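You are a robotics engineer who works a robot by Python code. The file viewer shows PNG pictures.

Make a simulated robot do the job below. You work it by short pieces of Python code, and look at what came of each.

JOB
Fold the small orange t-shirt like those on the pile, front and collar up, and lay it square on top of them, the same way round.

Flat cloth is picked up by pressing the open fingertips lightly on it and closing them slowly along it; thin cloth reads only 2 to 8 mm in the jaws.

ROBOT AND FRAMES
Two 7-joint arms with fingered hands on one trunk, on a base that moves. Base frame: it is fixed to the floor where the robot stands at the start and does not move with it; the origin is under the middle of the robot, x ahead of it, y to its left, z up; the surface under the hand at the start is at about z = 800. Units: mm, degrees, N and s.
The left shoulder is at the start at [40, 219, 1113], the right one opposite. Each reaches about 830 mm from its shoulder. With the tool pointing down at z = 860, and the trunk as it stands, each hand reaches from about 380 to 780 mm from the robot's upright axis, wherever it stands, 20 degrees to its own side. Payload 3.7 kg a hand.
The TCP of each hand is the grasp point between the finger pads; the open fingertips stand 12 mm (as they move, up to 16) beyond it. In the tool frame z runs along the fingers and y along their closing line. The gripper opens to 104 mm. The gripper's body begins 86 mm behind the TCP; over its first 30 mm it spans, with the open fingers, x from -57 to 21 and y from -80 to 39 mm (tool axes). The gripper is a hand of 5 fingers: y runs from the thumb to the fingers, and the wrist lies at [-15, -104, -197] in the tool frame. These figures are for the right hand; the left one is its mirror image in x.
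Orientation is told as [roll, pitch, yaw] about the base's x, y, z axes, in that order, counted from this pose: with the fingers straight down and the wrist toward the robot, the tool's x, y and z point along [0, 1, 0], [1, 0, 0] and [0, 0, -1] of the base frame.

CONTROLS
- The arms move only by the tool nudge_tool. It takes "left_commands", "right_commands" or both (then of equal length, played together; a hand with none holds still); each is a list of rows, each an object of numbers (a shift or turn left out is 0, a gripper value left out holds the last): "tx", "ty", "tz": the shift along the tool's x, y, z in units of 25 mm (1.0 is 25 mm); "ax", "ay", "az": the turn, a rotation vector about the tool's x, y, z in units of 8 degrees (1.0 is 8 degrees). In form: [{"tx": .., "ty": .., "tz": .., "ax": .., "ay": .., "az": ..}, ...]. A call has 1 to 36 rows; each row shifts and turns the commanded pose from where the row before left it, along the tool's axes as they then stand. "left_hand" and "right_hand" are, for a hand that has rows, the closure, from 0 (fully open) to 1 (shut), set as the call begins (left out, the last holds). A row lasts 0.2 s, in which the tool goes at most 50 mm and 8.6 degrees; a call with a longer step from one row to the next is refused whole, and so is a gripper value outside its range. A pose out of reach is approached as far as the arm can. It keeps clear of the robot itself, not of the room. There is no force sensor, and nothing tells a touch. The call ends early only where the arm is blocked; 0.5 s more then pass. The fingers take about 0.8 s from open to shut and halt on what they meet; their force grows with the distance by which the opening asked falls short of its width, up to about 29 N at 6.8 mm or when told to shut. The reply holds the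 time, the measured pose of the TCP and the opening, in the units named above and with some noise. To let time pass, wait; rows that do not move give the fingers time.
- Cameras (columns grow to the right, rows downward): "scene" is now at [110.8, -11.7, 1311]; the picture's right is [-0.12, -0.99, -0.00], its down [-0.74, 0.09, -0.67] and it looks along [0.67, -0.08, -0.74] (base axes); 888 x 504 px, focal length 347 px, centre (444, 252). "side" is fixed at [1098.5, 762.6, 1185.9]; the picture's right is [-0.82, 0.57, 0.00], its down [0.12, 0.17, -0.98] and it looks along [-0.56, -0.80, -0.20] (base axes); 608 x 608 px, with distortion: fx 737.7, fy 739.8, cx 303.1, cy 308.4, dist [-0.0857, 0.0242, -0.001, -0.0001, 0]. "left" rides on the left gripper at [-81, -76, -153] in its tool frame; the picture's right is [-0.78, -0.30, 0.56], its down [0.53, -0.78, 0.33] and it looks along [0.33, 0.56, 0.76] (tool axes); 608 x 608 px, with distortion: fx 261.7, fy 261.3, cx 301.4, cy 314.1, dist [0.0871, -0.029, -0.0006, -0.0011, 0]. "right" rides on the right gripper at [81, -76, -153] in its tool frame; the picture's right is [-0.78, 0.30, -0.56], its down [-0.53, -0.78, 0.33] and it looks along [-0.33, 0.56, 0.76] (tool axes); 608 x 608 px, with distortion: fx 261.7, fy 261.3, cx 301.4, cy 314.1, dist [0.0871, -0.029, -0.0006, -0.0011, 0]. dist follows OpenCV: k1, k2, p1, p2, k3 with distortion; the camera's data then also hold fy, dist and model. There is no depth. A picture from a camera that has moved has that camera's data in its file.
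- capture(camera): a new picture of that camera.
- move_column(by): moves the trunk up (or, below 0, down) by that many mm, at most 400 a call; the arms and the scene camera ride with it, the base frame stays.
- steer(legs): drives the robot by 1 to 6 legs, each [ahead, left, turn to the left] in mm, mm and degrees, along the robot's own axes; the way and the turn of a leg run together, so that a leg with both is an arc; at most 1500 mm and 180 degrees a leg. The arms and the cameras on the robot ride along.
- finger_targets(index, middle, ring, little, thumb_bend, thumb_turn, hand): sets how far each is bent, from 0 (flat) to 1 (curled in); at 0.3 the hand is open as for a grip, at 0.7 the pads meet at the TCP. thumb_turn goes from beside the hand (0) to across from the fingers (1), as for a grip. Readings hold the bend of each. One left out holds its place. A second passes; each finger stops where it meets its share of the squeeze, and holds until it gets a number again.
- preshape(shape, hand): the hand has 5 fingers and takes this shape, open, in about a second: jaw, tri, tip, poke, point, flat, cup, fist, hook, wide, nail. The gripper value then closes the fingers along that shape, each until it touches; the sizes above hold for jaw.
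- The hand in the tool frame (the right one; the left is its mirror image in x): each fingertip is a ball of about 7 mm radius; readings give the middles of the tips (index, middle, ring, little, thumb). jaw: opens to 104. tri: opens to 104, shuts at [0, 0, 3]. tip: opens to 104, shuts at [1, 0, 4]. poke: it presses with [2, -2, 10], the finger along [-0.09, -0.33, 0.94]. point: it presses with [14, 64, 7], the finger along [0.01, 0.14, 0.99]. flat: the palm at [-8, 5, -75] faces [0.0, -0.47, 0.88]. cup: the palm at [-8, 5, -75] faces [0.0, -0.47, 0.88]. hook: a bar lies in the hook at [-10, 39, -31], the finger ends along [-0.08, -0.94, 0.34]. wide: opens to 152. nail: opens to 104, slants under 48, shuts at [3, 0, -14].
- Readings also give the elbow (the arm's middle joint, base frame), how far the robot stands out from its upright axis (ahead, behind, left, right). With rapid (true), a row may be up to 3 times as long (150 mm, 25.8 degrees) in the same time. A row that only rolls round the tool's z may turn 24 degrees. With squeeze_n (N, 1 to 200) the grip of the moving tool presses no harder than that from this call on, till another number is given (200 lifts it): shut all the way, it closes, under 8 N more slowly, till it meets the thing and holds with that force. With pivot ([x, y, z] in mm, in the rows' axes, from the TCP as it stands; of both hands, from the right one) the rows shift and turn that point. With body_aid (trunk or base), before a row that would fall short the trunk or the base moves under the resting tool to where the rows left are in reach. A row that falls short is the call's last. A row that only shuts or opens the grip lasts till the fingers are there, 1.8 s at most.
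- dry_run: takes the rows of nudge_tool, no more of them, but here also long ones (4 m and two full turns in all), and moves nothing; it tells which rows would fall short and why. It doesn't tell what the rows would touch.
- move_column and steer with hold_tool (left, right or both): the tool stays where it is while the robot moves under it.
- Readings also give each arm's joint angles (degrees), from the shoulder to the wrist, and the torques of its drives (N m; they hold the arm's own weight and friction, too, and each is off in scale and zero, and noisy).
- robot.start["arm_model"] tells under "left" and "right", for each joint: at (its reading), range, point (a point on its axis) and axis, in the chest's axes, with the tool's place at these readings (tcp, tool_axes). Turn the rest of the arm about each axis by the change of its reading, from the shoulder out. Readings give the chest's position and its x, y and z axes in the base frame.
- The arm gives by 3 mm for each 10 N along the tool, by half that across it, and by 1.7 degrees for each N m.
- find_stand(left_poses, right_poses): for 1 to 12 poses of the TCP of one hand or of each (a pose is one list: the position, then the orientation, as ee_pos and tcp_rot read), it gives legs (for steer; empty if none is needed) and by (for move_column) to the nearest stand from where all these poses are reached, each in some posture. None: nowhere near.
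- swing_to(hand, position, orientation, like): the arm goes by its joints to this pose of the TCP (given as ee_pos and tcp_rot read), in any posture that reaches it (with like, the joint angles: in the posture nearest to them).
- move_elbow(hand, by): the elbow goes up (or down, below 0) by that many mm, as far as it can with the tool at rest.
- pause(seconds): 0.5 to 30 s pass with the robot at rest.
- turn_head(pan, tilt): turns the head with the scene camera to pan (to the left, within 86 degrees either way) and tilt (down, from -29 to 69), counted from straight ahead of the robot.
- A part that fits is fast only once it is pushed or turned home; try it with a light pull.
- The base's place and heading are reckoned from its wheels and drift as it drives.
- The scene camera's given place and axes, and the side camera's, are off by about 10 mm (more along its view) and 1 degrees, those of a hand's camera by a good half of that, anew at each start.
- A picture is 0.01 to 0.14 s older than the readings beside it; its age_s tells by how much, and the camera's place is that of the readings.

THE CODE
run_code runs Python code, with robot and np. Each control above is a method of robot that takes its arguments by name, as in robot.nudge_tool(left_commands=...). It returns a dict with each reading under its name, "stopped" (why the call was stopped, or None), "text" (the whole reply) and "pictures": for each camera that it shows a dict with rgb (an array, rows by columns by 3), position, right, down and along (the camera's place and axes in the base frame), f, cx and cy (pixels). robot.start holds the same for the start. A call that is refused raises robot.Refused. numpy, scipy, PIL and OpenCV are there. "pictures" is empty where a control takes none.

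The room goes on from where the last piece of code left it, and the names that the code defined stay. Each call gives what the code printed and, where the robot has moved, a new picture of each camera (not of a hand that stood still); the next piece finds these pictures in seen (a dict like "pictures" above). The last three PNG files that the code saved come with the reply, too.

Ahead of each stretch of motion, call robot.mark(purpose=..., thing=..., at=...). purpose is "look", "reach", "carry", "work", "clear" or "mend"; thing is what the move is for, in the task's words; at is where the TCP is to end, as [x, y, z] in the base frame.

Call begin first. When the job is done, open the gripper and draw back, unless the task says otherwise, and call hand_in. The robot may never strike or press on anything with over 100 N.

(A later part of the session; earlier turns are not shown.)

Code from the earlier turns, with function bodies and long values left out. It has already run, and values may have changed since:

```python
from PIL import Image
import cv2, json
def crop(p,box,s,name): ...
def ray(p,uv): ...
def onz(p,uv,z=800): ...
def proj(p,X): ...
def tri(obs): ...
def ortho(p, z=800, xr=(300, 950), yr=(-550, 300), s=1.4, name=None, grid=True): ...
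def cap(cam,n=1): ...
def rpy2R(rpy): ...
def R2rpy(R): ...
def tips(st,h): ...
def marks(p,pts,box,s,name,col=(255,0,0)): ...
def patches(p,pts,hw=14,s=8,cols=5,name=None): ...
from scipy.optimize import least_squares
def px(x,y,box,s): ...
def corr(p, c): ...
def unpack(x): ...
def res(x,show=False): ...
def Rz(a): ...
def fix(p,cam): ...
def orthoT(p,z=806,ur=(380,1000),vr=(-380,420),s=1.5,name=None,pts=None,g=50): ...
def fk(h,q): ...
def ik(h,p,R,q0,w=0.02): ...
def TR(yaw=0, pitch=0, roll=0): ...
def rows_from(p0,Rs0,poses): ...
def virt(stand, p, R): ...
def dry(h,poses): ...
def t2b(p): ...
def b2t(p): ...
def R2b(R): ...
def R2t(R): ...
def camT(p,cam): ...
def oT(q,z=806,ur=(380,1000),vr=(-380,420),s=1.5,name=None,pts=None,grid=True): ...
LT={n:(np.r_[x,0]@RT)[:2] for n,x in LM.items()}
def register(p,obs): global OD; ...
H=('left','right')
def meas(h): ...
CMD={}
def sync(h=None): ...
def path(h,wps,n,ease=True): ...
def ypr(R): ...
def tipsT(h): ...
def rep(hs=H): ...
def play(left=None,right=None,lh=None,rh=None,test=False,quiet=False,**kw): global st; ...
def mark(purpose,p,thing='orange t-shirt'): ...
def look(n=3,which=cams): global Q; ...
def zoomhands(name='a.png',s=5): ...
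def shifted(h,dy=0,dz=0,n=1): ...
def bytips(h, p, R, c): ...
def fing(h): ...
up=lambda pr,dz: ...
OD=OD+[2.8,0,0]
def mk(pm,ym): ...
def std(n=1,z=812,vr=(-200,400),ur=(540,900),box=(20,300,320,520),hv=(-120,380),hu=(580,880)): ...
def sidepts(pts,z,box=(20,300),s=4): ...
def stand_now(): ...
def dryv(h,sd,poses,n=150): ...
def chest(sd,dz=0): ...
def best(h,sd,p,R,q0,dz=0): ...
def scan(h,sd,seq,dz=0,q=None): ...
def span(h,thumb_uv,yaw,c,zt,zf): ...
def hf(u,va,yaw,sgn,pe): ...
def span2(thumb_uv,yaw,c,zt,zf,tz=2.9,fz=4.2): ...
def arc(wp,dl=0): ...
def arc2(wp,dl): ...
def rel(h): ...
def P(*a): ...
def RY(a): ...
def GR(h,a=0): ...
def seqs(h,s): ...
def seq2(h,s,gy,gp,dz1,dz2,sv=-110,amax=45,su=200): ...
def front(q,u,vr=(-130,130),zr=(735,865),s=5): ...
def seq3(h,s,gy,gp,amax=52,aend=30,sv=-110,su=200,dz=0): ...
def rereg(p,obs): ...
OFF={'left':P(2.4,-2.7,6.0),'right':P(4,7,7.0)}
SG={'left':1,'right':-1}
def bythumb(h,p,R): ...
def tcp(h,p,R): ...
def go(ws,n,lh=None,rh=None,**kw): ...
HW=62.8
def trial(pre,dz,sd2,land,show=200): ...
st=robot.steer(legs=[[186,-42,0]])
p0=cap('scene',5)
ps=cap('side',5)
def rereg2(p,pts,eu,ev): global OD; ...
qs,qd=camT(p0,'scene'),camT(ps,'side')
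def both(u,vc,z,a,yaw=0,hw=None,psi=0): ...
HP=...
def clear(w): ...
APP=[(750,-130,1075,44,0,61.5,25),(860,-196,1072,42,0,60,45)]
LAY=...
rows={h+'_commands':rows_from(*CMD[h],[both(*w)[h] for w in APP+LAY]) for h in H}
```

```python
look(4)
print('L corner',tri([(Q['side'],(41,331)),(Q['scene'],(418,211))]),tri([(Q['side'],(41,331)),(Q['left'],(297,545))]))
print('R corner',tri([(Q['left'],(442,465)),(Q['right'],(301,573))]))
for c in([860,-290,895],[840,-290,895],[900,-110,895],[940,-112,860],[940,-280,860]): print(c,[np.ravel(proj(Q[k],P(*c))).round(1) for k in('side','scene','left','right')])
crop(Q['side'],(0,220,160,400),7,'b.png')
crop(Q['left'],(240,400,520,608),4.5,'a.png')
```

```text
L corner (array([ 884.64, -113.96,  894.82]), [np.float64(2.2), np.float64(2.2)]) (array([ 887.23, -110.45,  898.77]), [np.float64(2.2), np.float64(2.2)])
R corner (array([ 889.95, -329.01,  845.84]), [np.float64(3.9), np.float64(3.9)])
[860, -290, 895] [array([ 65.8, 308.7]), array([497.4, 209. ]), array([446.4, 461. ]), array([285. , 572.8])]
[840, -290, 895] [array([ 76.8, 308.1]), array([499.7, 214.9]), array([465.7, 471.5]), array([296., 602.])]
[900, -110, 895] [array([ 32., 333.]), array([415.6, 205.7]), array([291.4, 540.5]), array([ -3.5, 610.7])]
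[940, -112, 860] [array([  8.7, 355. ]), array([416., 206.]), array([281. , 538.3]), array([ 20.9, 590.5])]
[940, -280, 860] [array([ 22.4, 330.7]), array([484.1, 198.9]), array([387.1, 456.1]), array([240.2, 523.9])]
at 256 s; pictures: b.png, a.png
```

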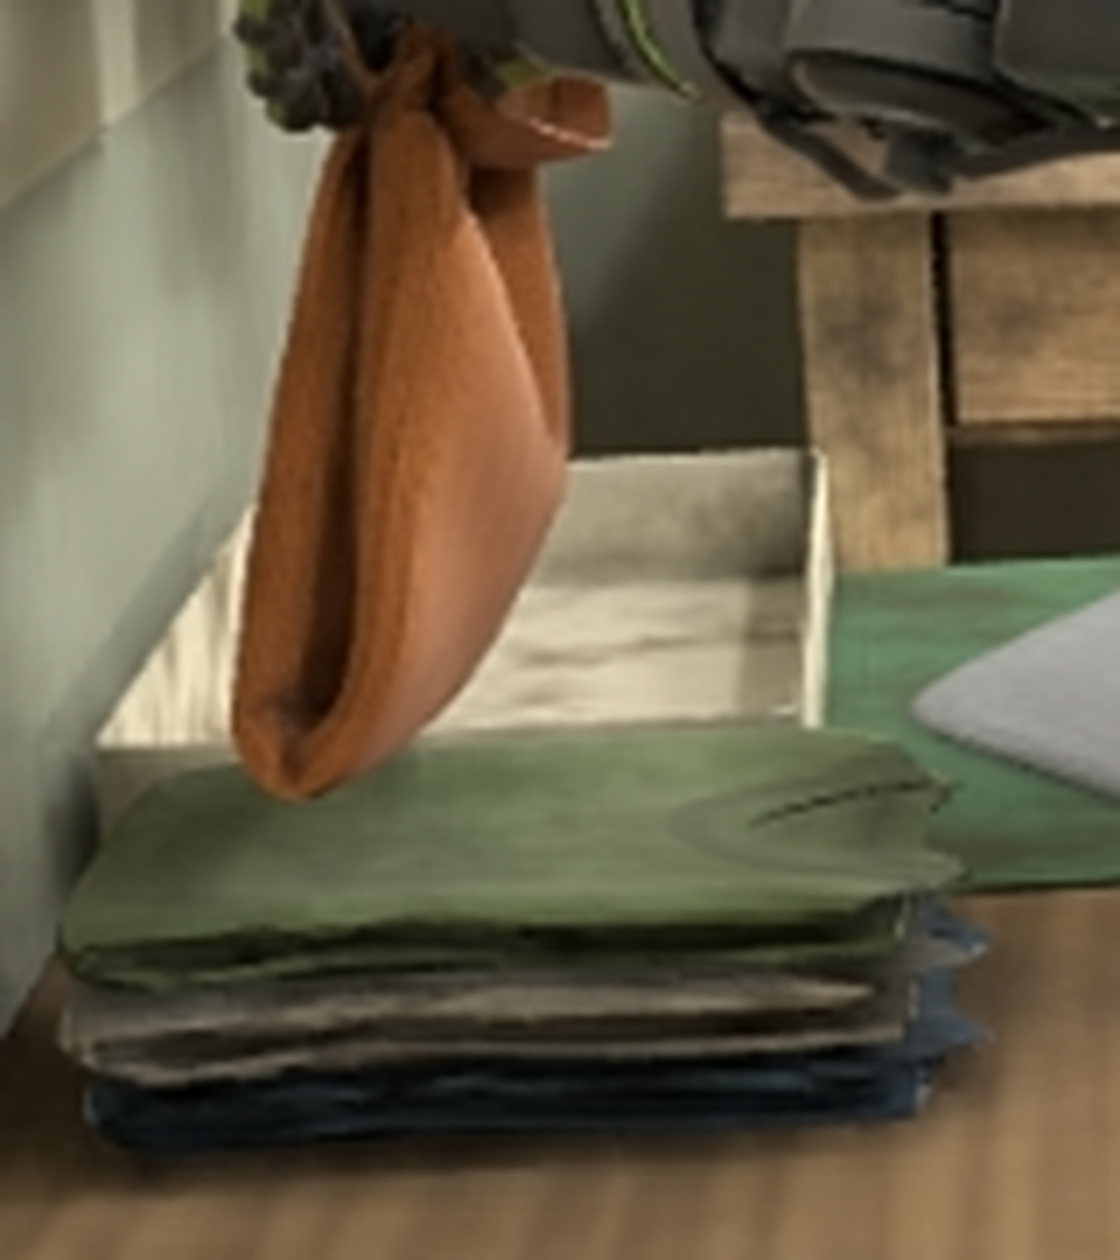

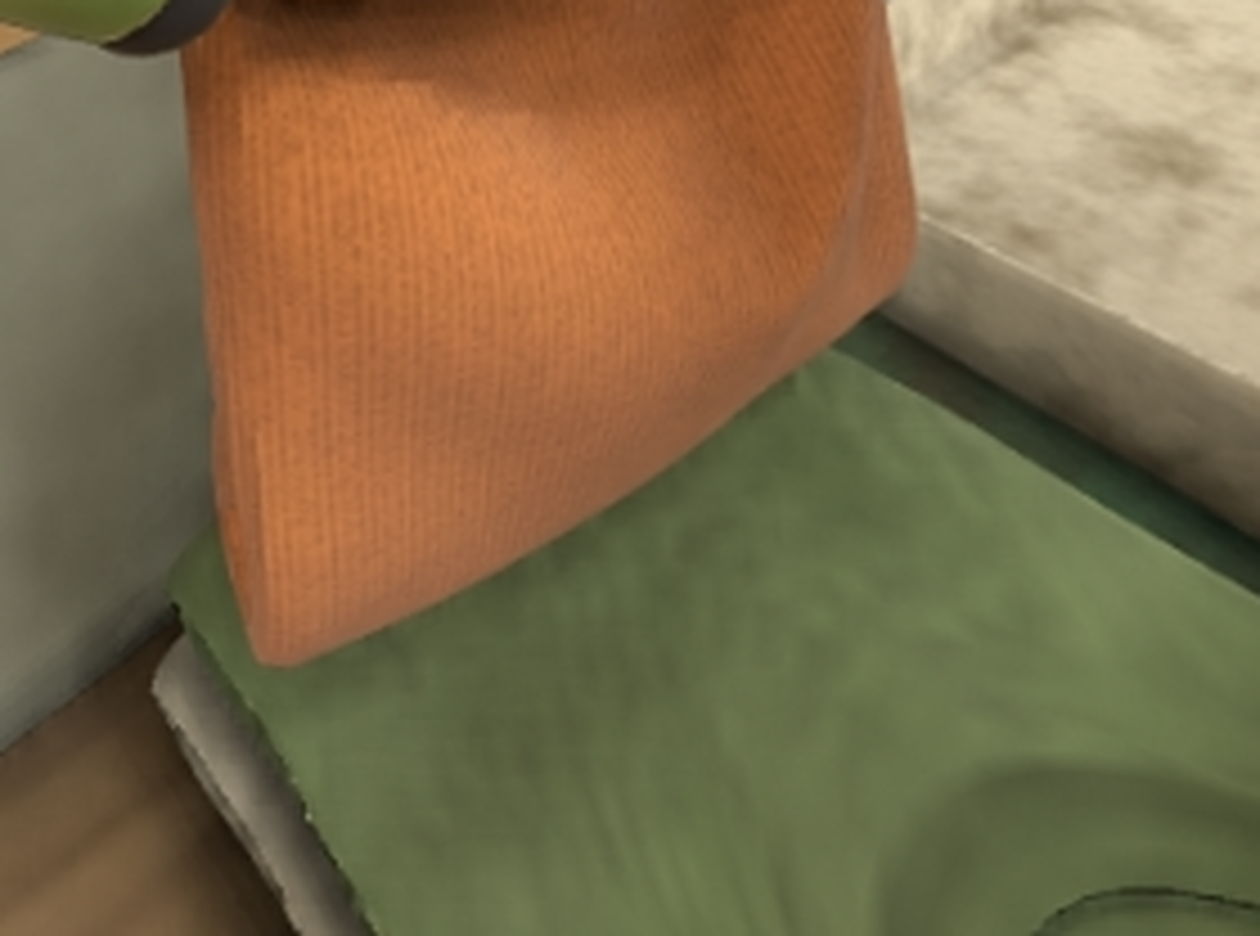

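```python
def both(u,vc,z,a,du=0,hw=None,psi=0,psl=0):
    hw=HW if hw is None else hw
    ps_={'left':-psl,'right':-psi}
    return {h:tcp(h,P(u-SG[h]*du,vc+SG[h]*hw,z),Rz(ps_[h])@GR(h,a)) for h in H}
TD=[(906,-196,1066,42,7,60,45,9),(913,-196,1047,42,8,60,45,7)]
for w in TD: print(clear(both(*w)))
mark('carry',(913,-196,1047))
go(TD,7)
look(3)
crop(Q['side'],(0,220,160,400),7,'b.png')
crop(Q['left'],(240,330,520,608),4,'a.png')
crop(Q['scene'],(380,100,580,300),5,'c.png')
```

```text
(16, 'top', 1145, 'cams', 104)
(16, 'top', 1126, 'cams', 99)
every row is in reach
left at [ 899.6 -133.6 1044. ] ypr [ -9.8  45.9 -38.1] err [-3.  -0.3  3. ] gap 0.0 bend [0.69, 0.7, 0.72, 0.72, 0.67, 1.0] 
   tipz [1047.3 1040.6 1031.6 1033.4 1034.2] tips [[-7.1, 3.0, 3.4], [6.6, 3.2, 5.2], [27.5, -0.1, 0.9], [43.0, 1.6, -12.2], [-2.2, -12.9, 2.7]] 
   tq [20.97, 1.54, 6.34, 3.82, 0.15, 0.47, 0.05] q [62.7, 13.4, -61.9, 55.7, 126.8, -3.1, -45.0]
right at [ 914.3 -261.7 1042.3] ypr [-42.4  45.7  38.3] err [-2.7  1.3  2.3] gap 0.0 bend [0.66, 0.67, 0.72, 0.72, 0.7, 1.0] 
   tipz [1046.1 1040.1 1030.7 1031.8 1035.8] tips [[6.3, 5.9, 5.7], [-9.0, 8.1, 7.4], [-28.4, 0.7, -0.4], [-42.8, 2.6, -11.2], [0.3, -7.4, 2.4]] 
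   tq [17.37, 1.43, 6.22, 0.01, -1.13, -0.56, -0.04] q [78.8, 27.9, -98.9, 75.5, -14.9, -62.1, 133.8]
at 260 s; pictures: scene, right, left, side, b.png, a.png, c.png
```

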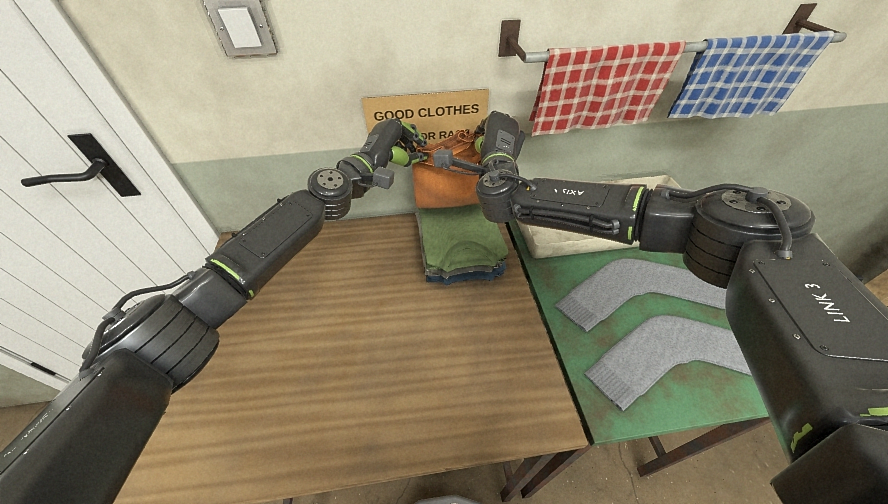

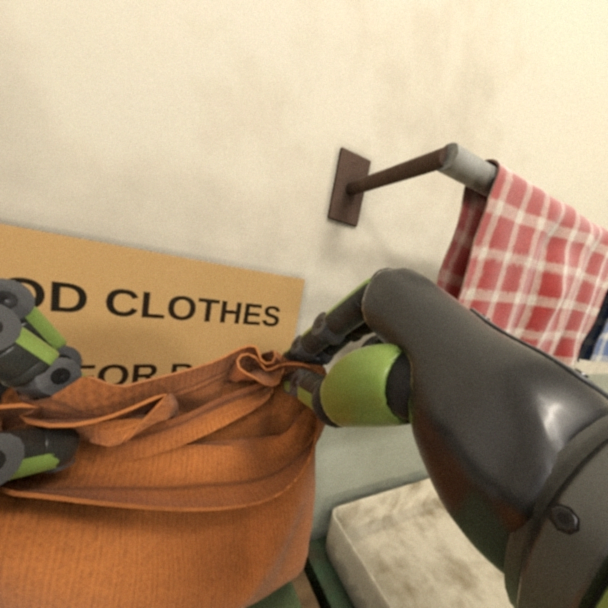

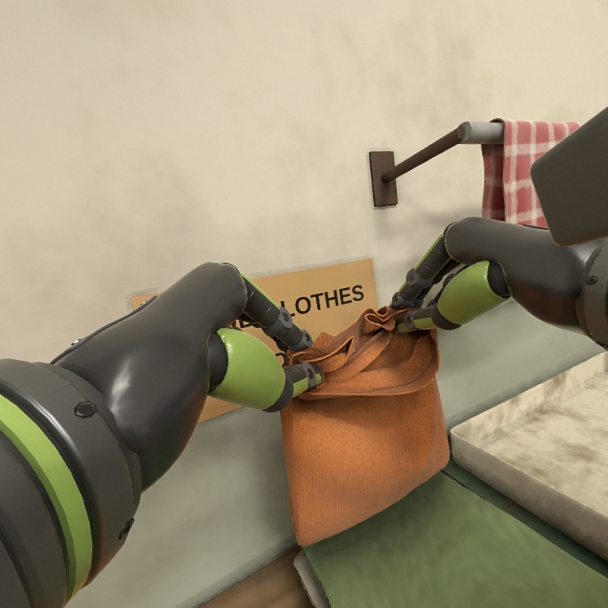

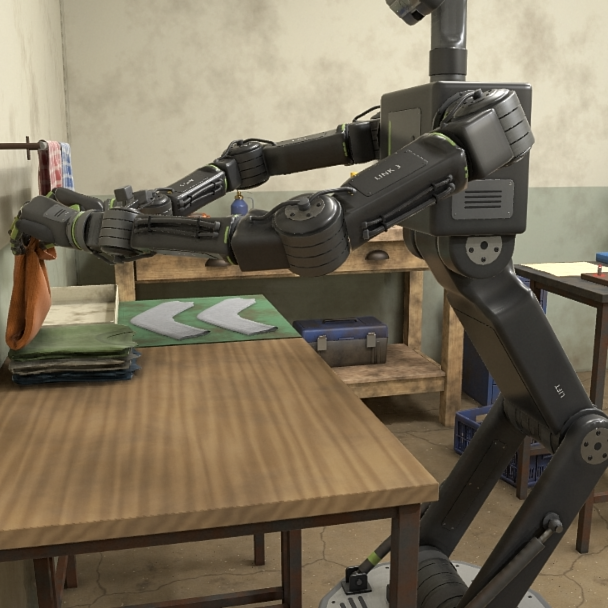

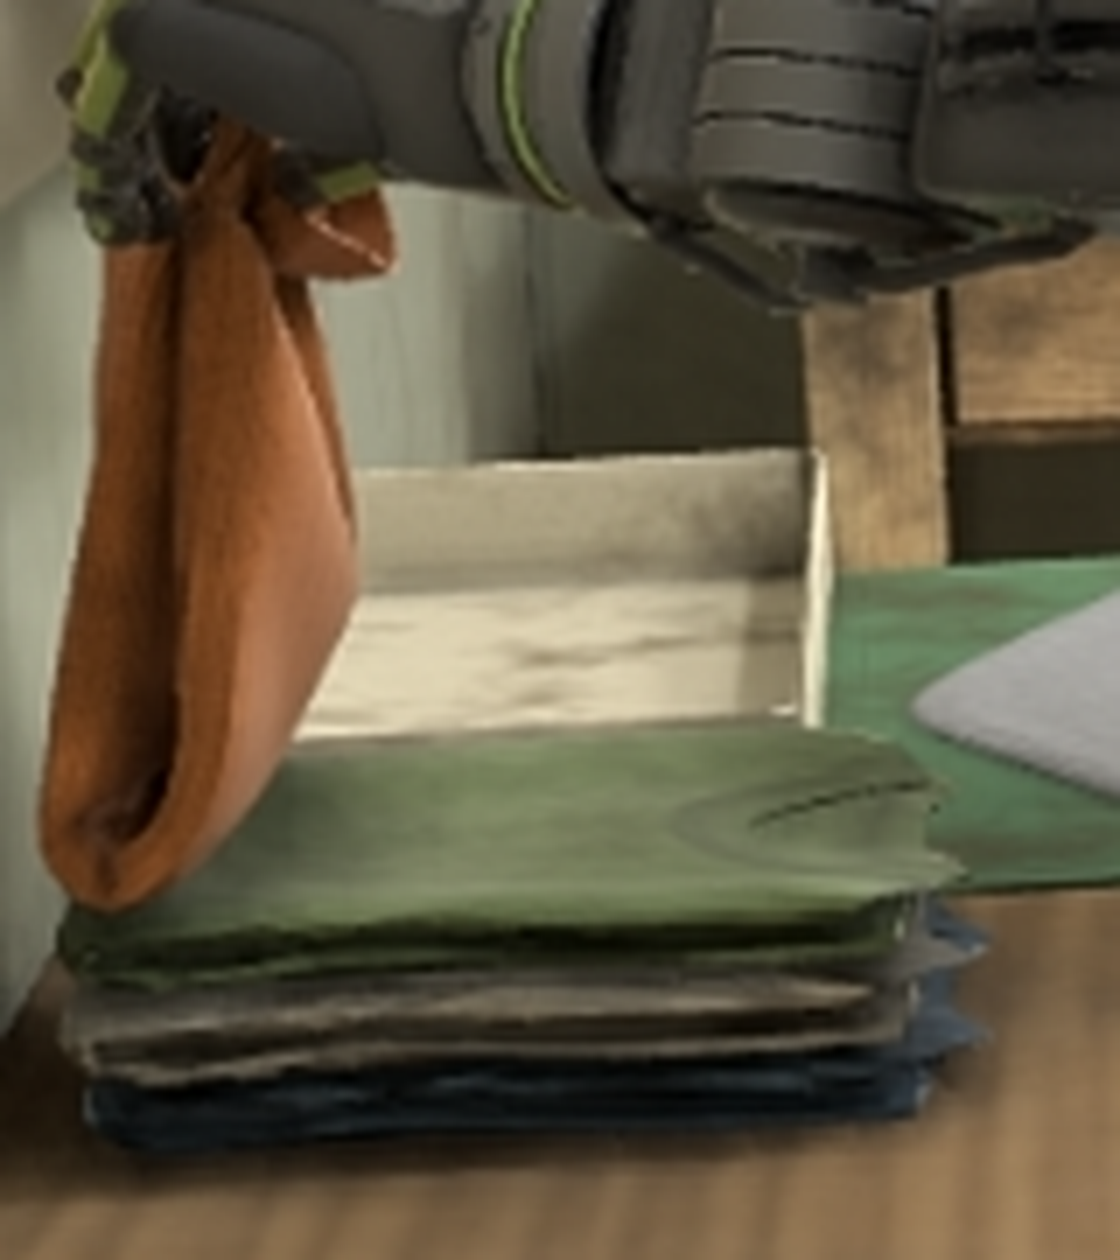

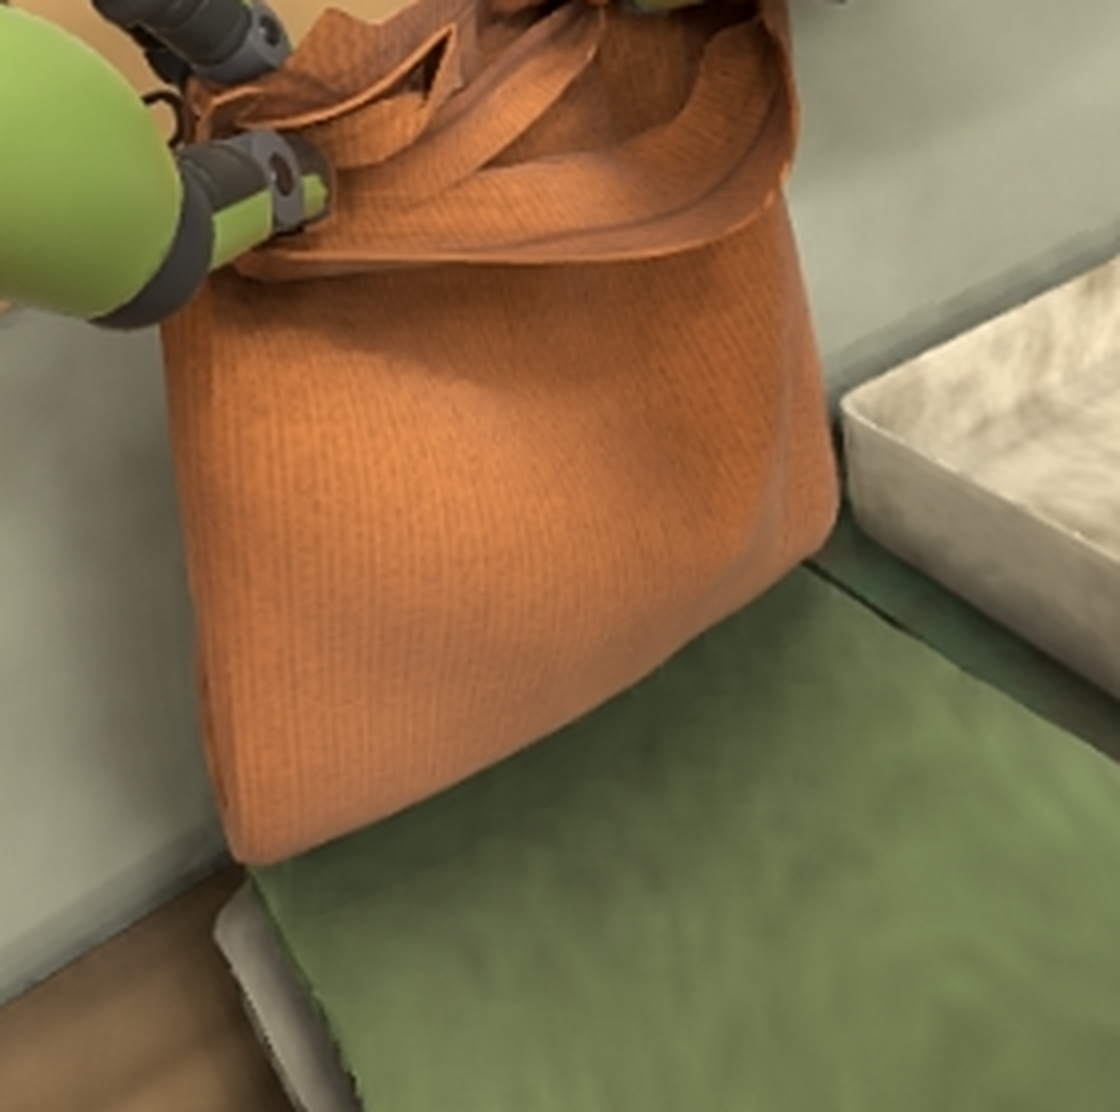

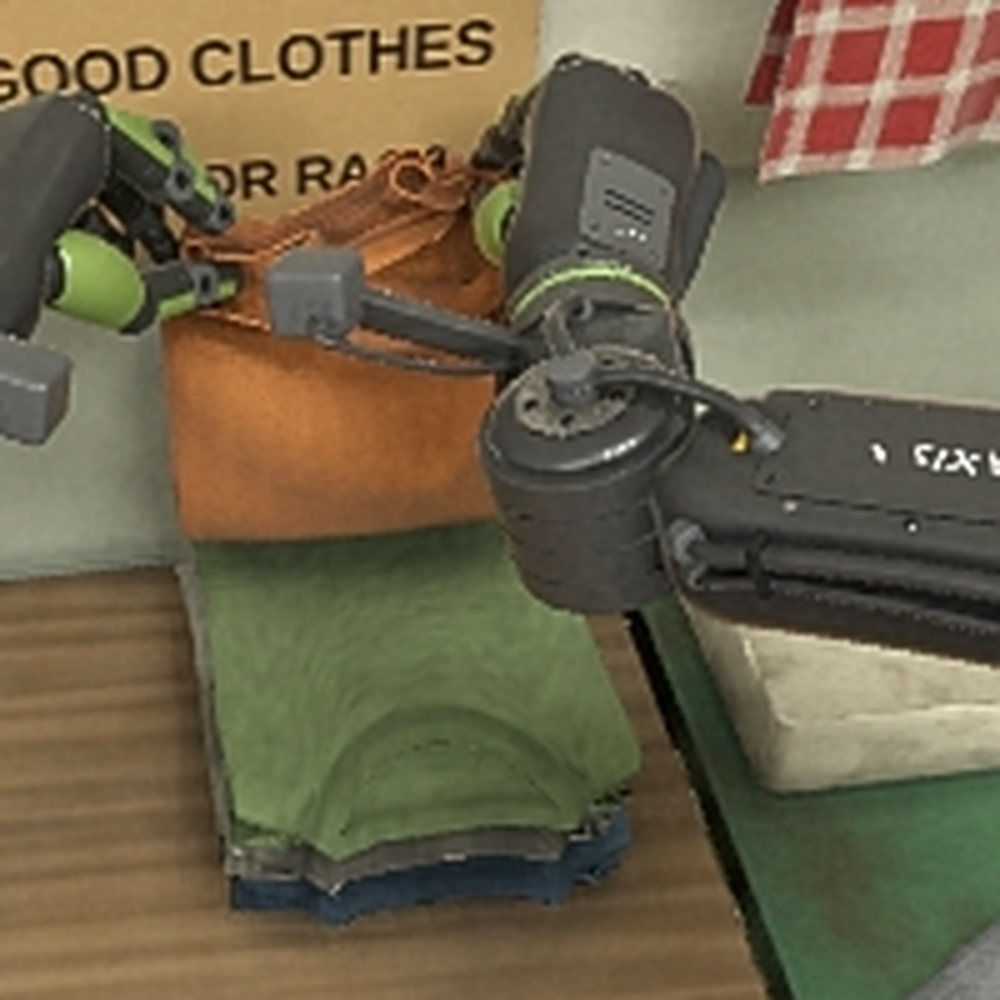

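```python
ARC=[(906,-193,1036,42,7,60,45,7),(864,-194,1016,42,4,60,40,5),(818,-197,983,38,1,61.5,16,2),(794,-199,955,35,0,63,3,0)]
for w in ARC: print(clear(both(*w)))
mark('carry',(768,-199,897))
go(ARC,13)
look(3)
crop(Q['side'],(0,220,200,400),6,'b.png')
Image.fromarray(np.hstack([cv2.resize(Q['left']['rgb'][290:560,240:520],None,fx=3.5,fy=3.5,interpolation=cv2.INTER_CUBIC),cv2.resize(Q['right']['rgb'][290:560,88:368],None,fx=3.5,fy=3.5,interpolation=cv2.INTER_CUBIC)])).save('a.png')
crop(Q['scene'],(380,140,580,320),5,'c.png')
print(b2t(st['left_elbow']),b2t(st['right_elbow']))
```

```text
(19, 'top', 1115, 'cams', 99)
(29, 'top', 1095, 'cams', 103)
(60, 'top', 1060, 'cams', 166)
(87, 'top', 1031, 'cams', 204)
every row is in reach
left at [ 788.  -132.8  951.3] ypr [ -3.4  53.  -37.4] err [-3.6  0.5  2.3] gap 0.0 bend [0.69, 0.7, 0.72, 0.72, 0.67, 1.0] 
   tipz [954.7 950.8 940.7 942.7 940.5] tips [[-7.1, 3.0, 3.4], [5.6, 5.1, 5.3], [27.5, -0.1, 0.9], [43.0, 1.6, -12.2], [-2.2, -12.9, 2.7]] 
   tq [15.49, 0.64, 6.85, 4.25, -0.49, 0.5, 0.03] q [42.5, 21.5, -66.2, 80.9, 109.4, 22.8, -41.3]
right at [ 787.9 -267.7  950.1] ypr [ 0.1 52.6 37.5] err [-2.1  1.3  2.1] gap 0.0 bend [0.67, 0.67, 0.72, 0.72, 0.7, 1.0] 
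   tipz [954.4 949.6 940.3 941.7 943.2] tips [[6.3, 5.9, 5.7], [-9.0, 8.1, 7.4], [-28.4, 0.7, -0.4], [-42.8, 2.6, -11.2], [0.3, -7.4, 2.4]] 
   tq [12.15, 5.48, 4.55, 5.88, 0.12, 0.32, -0.07] q [22.0, 33.4, -26.3, 83.0, -31.7, 13.8, 92.8]
[425.55 233.43 996.1 ] [ 320.48 -469.59  970.  ]
at 266 s; pictures: scene, right, left, side, b.png, a.png, c.png
```

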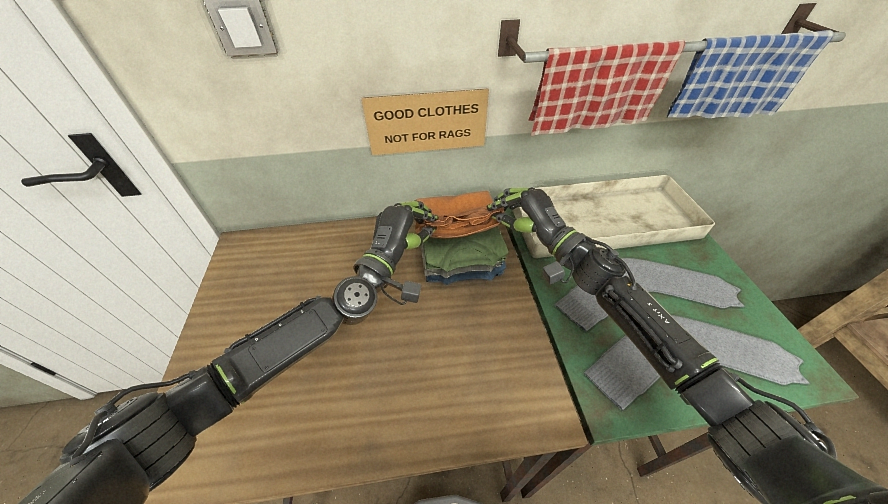

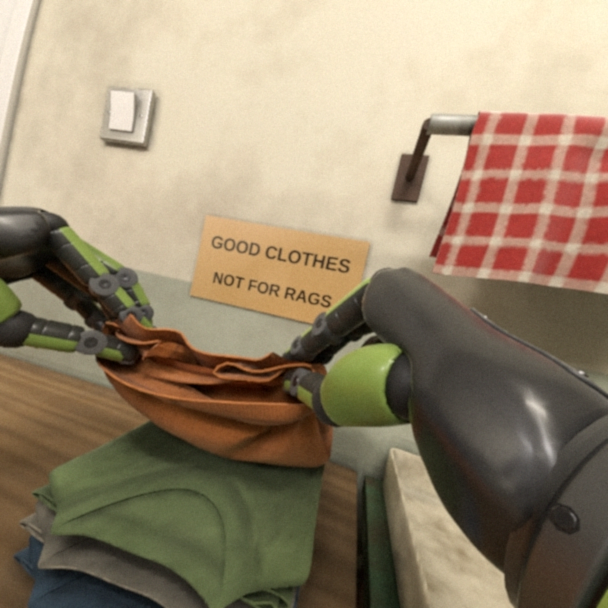

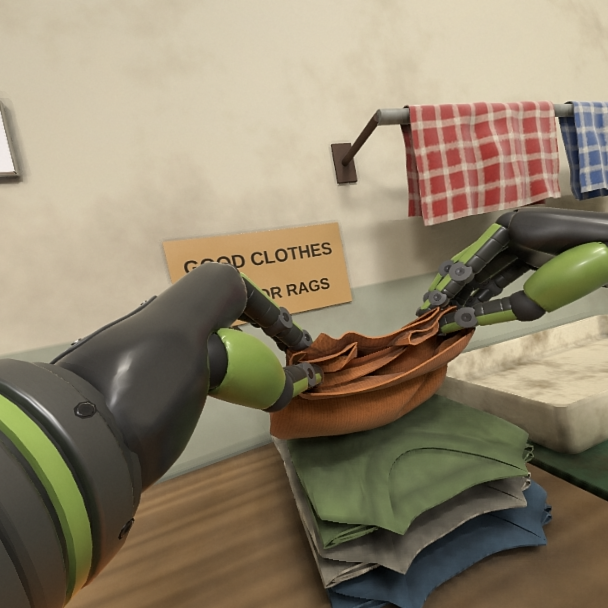

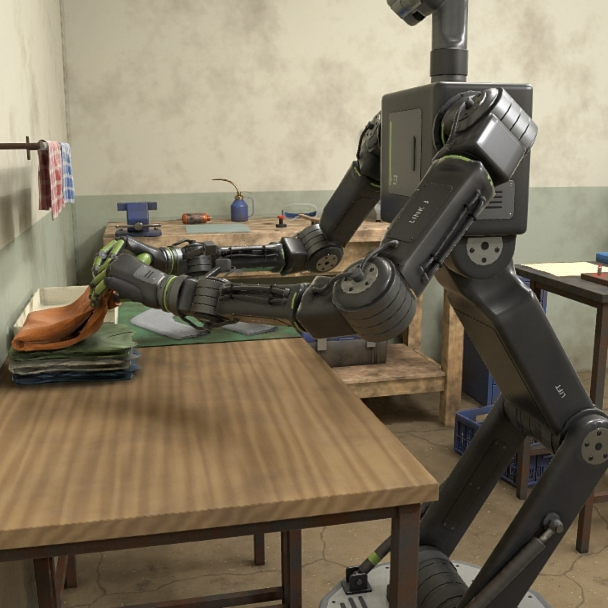

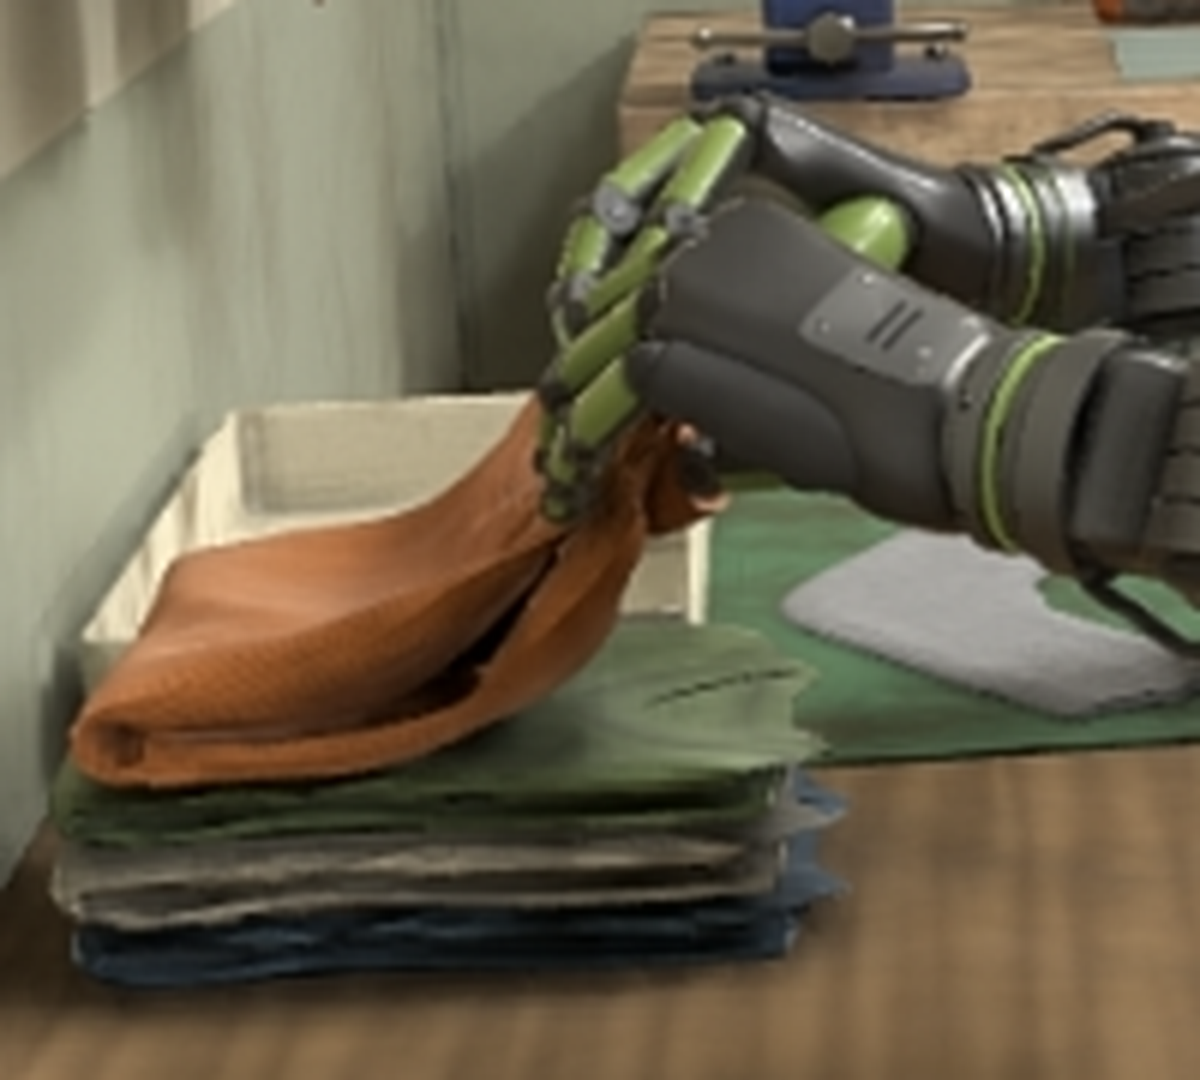

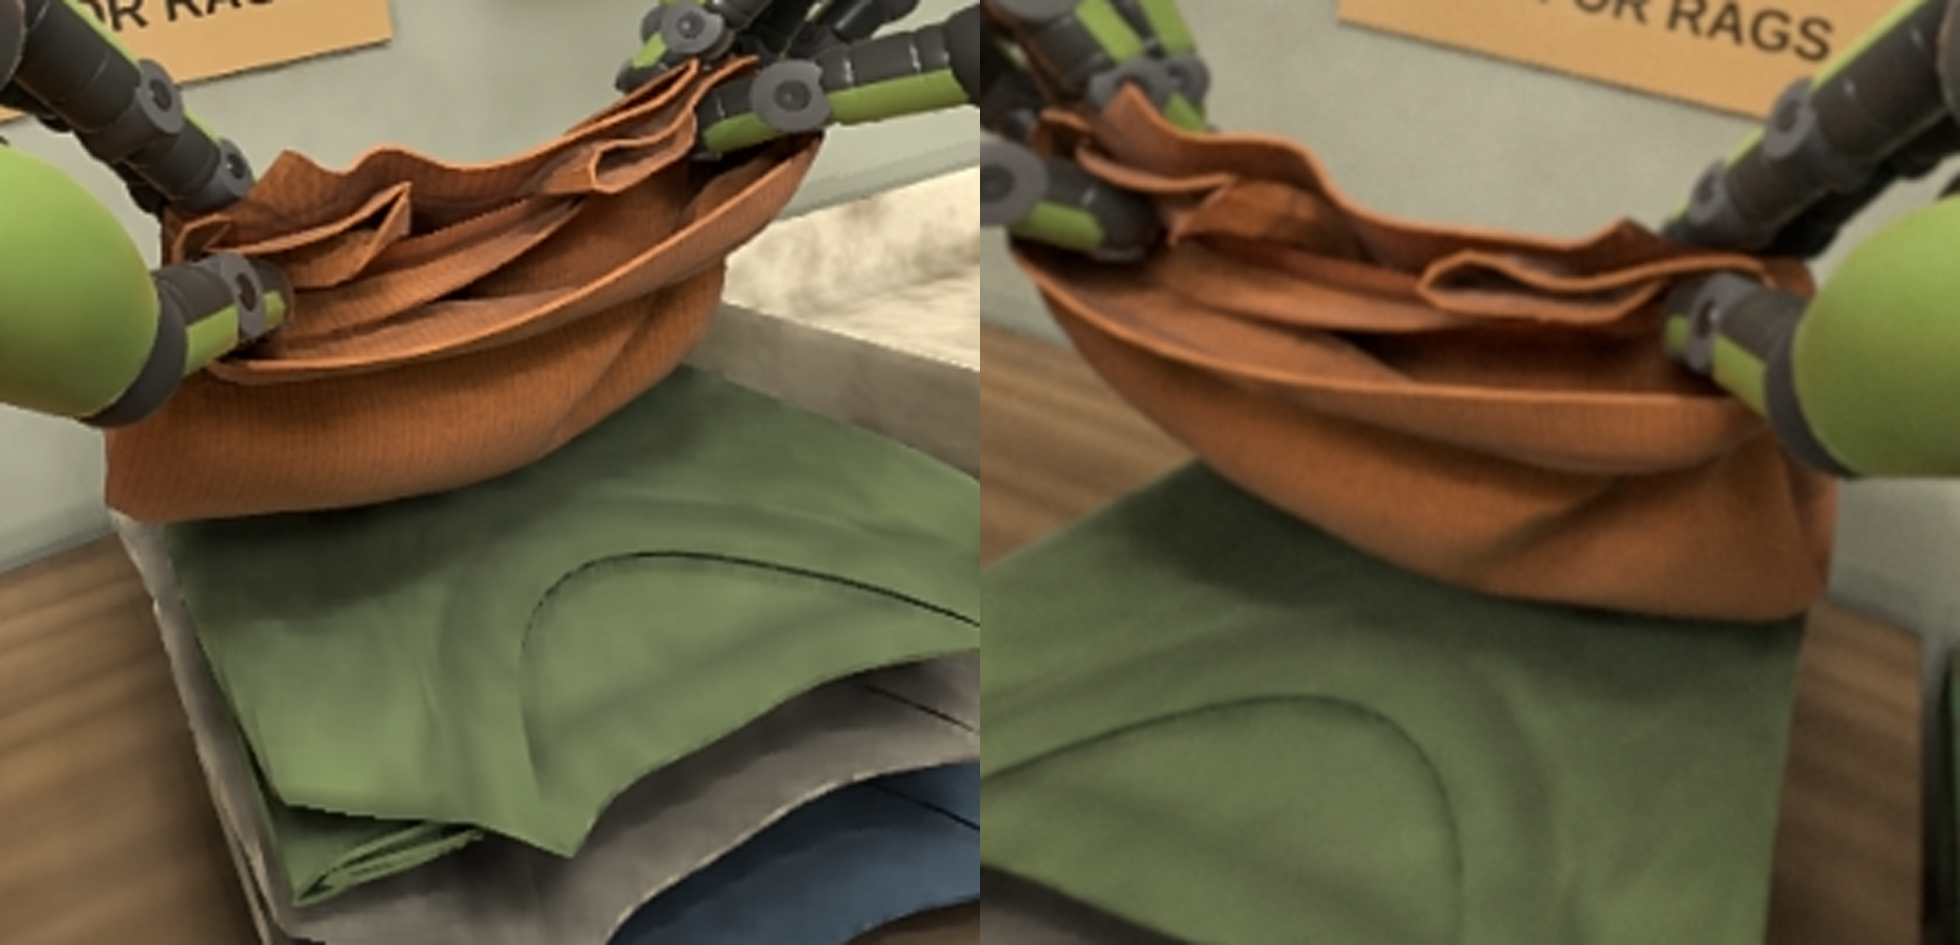

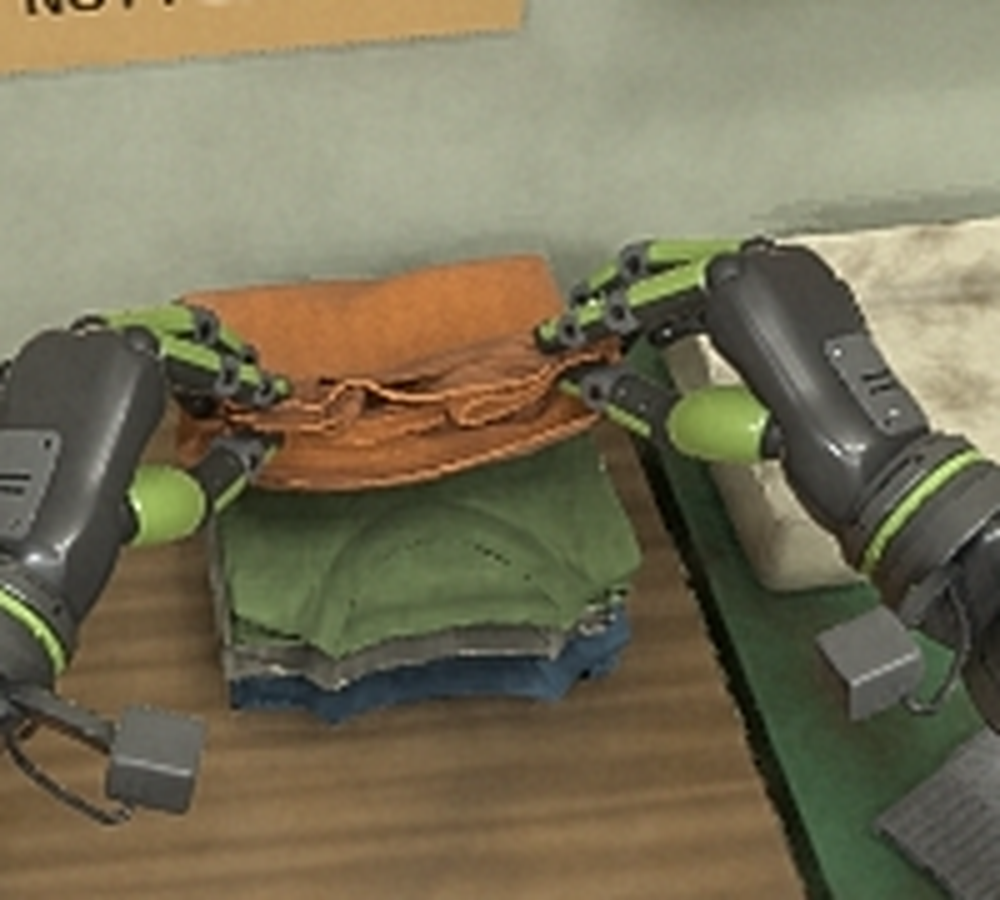

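```python
go([(777,-200,925,31,0,63.5,0,0),(766,-200.5,894,28,0,64,0,0)],6)
look(3)
crop(Q['side'],(0,240,200,400),6,'b.png')
Image.fromarray(np.hstack([cv2.resize(Q['left']['rgb'][290:560,240:520],None,fx=3.5,fy=3.5,interpolation=cv2.INTER_CUBIC),cv2.resize(Q['right']['rgb'][290:560,88:368],None,fx=3.5,fy=3.5,interpolation=cv2.INTER_CUBIC)])).save('a.png')
oT(Q['scene'],z=885,ur=(660,980),vr=(-350,-50),s=3.5,name='c.png')
print(b2t(st['left_elbow']),b2t(st['right_elbow']))
```

```text
every row is in reach
left at [ 760.4 -133.6  890.4] ypr [ -4.   59.9 -36.4] err [-3.2  0.2  2.4] gap 0.0 bend [0.69, 0.7, 0.72, 0.72, 0.67, 1.0] 
   tipz [893.6 891.  881.8 883.9 878.1] tips [[-7.0, 3.3, 4.2], [5.6, 5.1, 5.3], [27.5, -0.1, 0.9], [43.0, 1.6, -12.2], [-1.9, -13.5, 2.9]] 
   tq [13.79, 1.56, 5.55, 4.17, -0.22, 0.59, -0.07] q [38.0, 19.1, -72.5, 71.7, 80.0, 34.7, -17.3]
right at [ 759.7 -270.3  889.2] ypr [ 3.8 59.7 36.7] err [-2.3  1.2  2.2] gap 0.0 bend [0.67, 0.67, 0.72, 0.72, 0.7, 1.0] 
   tipz [893.9 890.5 881.4 883.1 881.9] tips [[6.3, 5.9, 5.7], [-9.0, 8.1, 7.4], [-28.4, 0.7, -0.4], [-42.8, 2.6, -11.2], [0.3, -7.4, 2.4]] 
   tq [10.58, 5.54, 2.77, 6.17, 0.36, 0.37, -0.04] q [14.7, 22.0, -12.4, 71.1, -33.6, 35.4, 76.8]
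[409.02 220.67 976.  ] [ 297.82 -416.37  932.8 ]
at 268 s; pictures: scene, right, left, side, b.png, a.png, c.png
```

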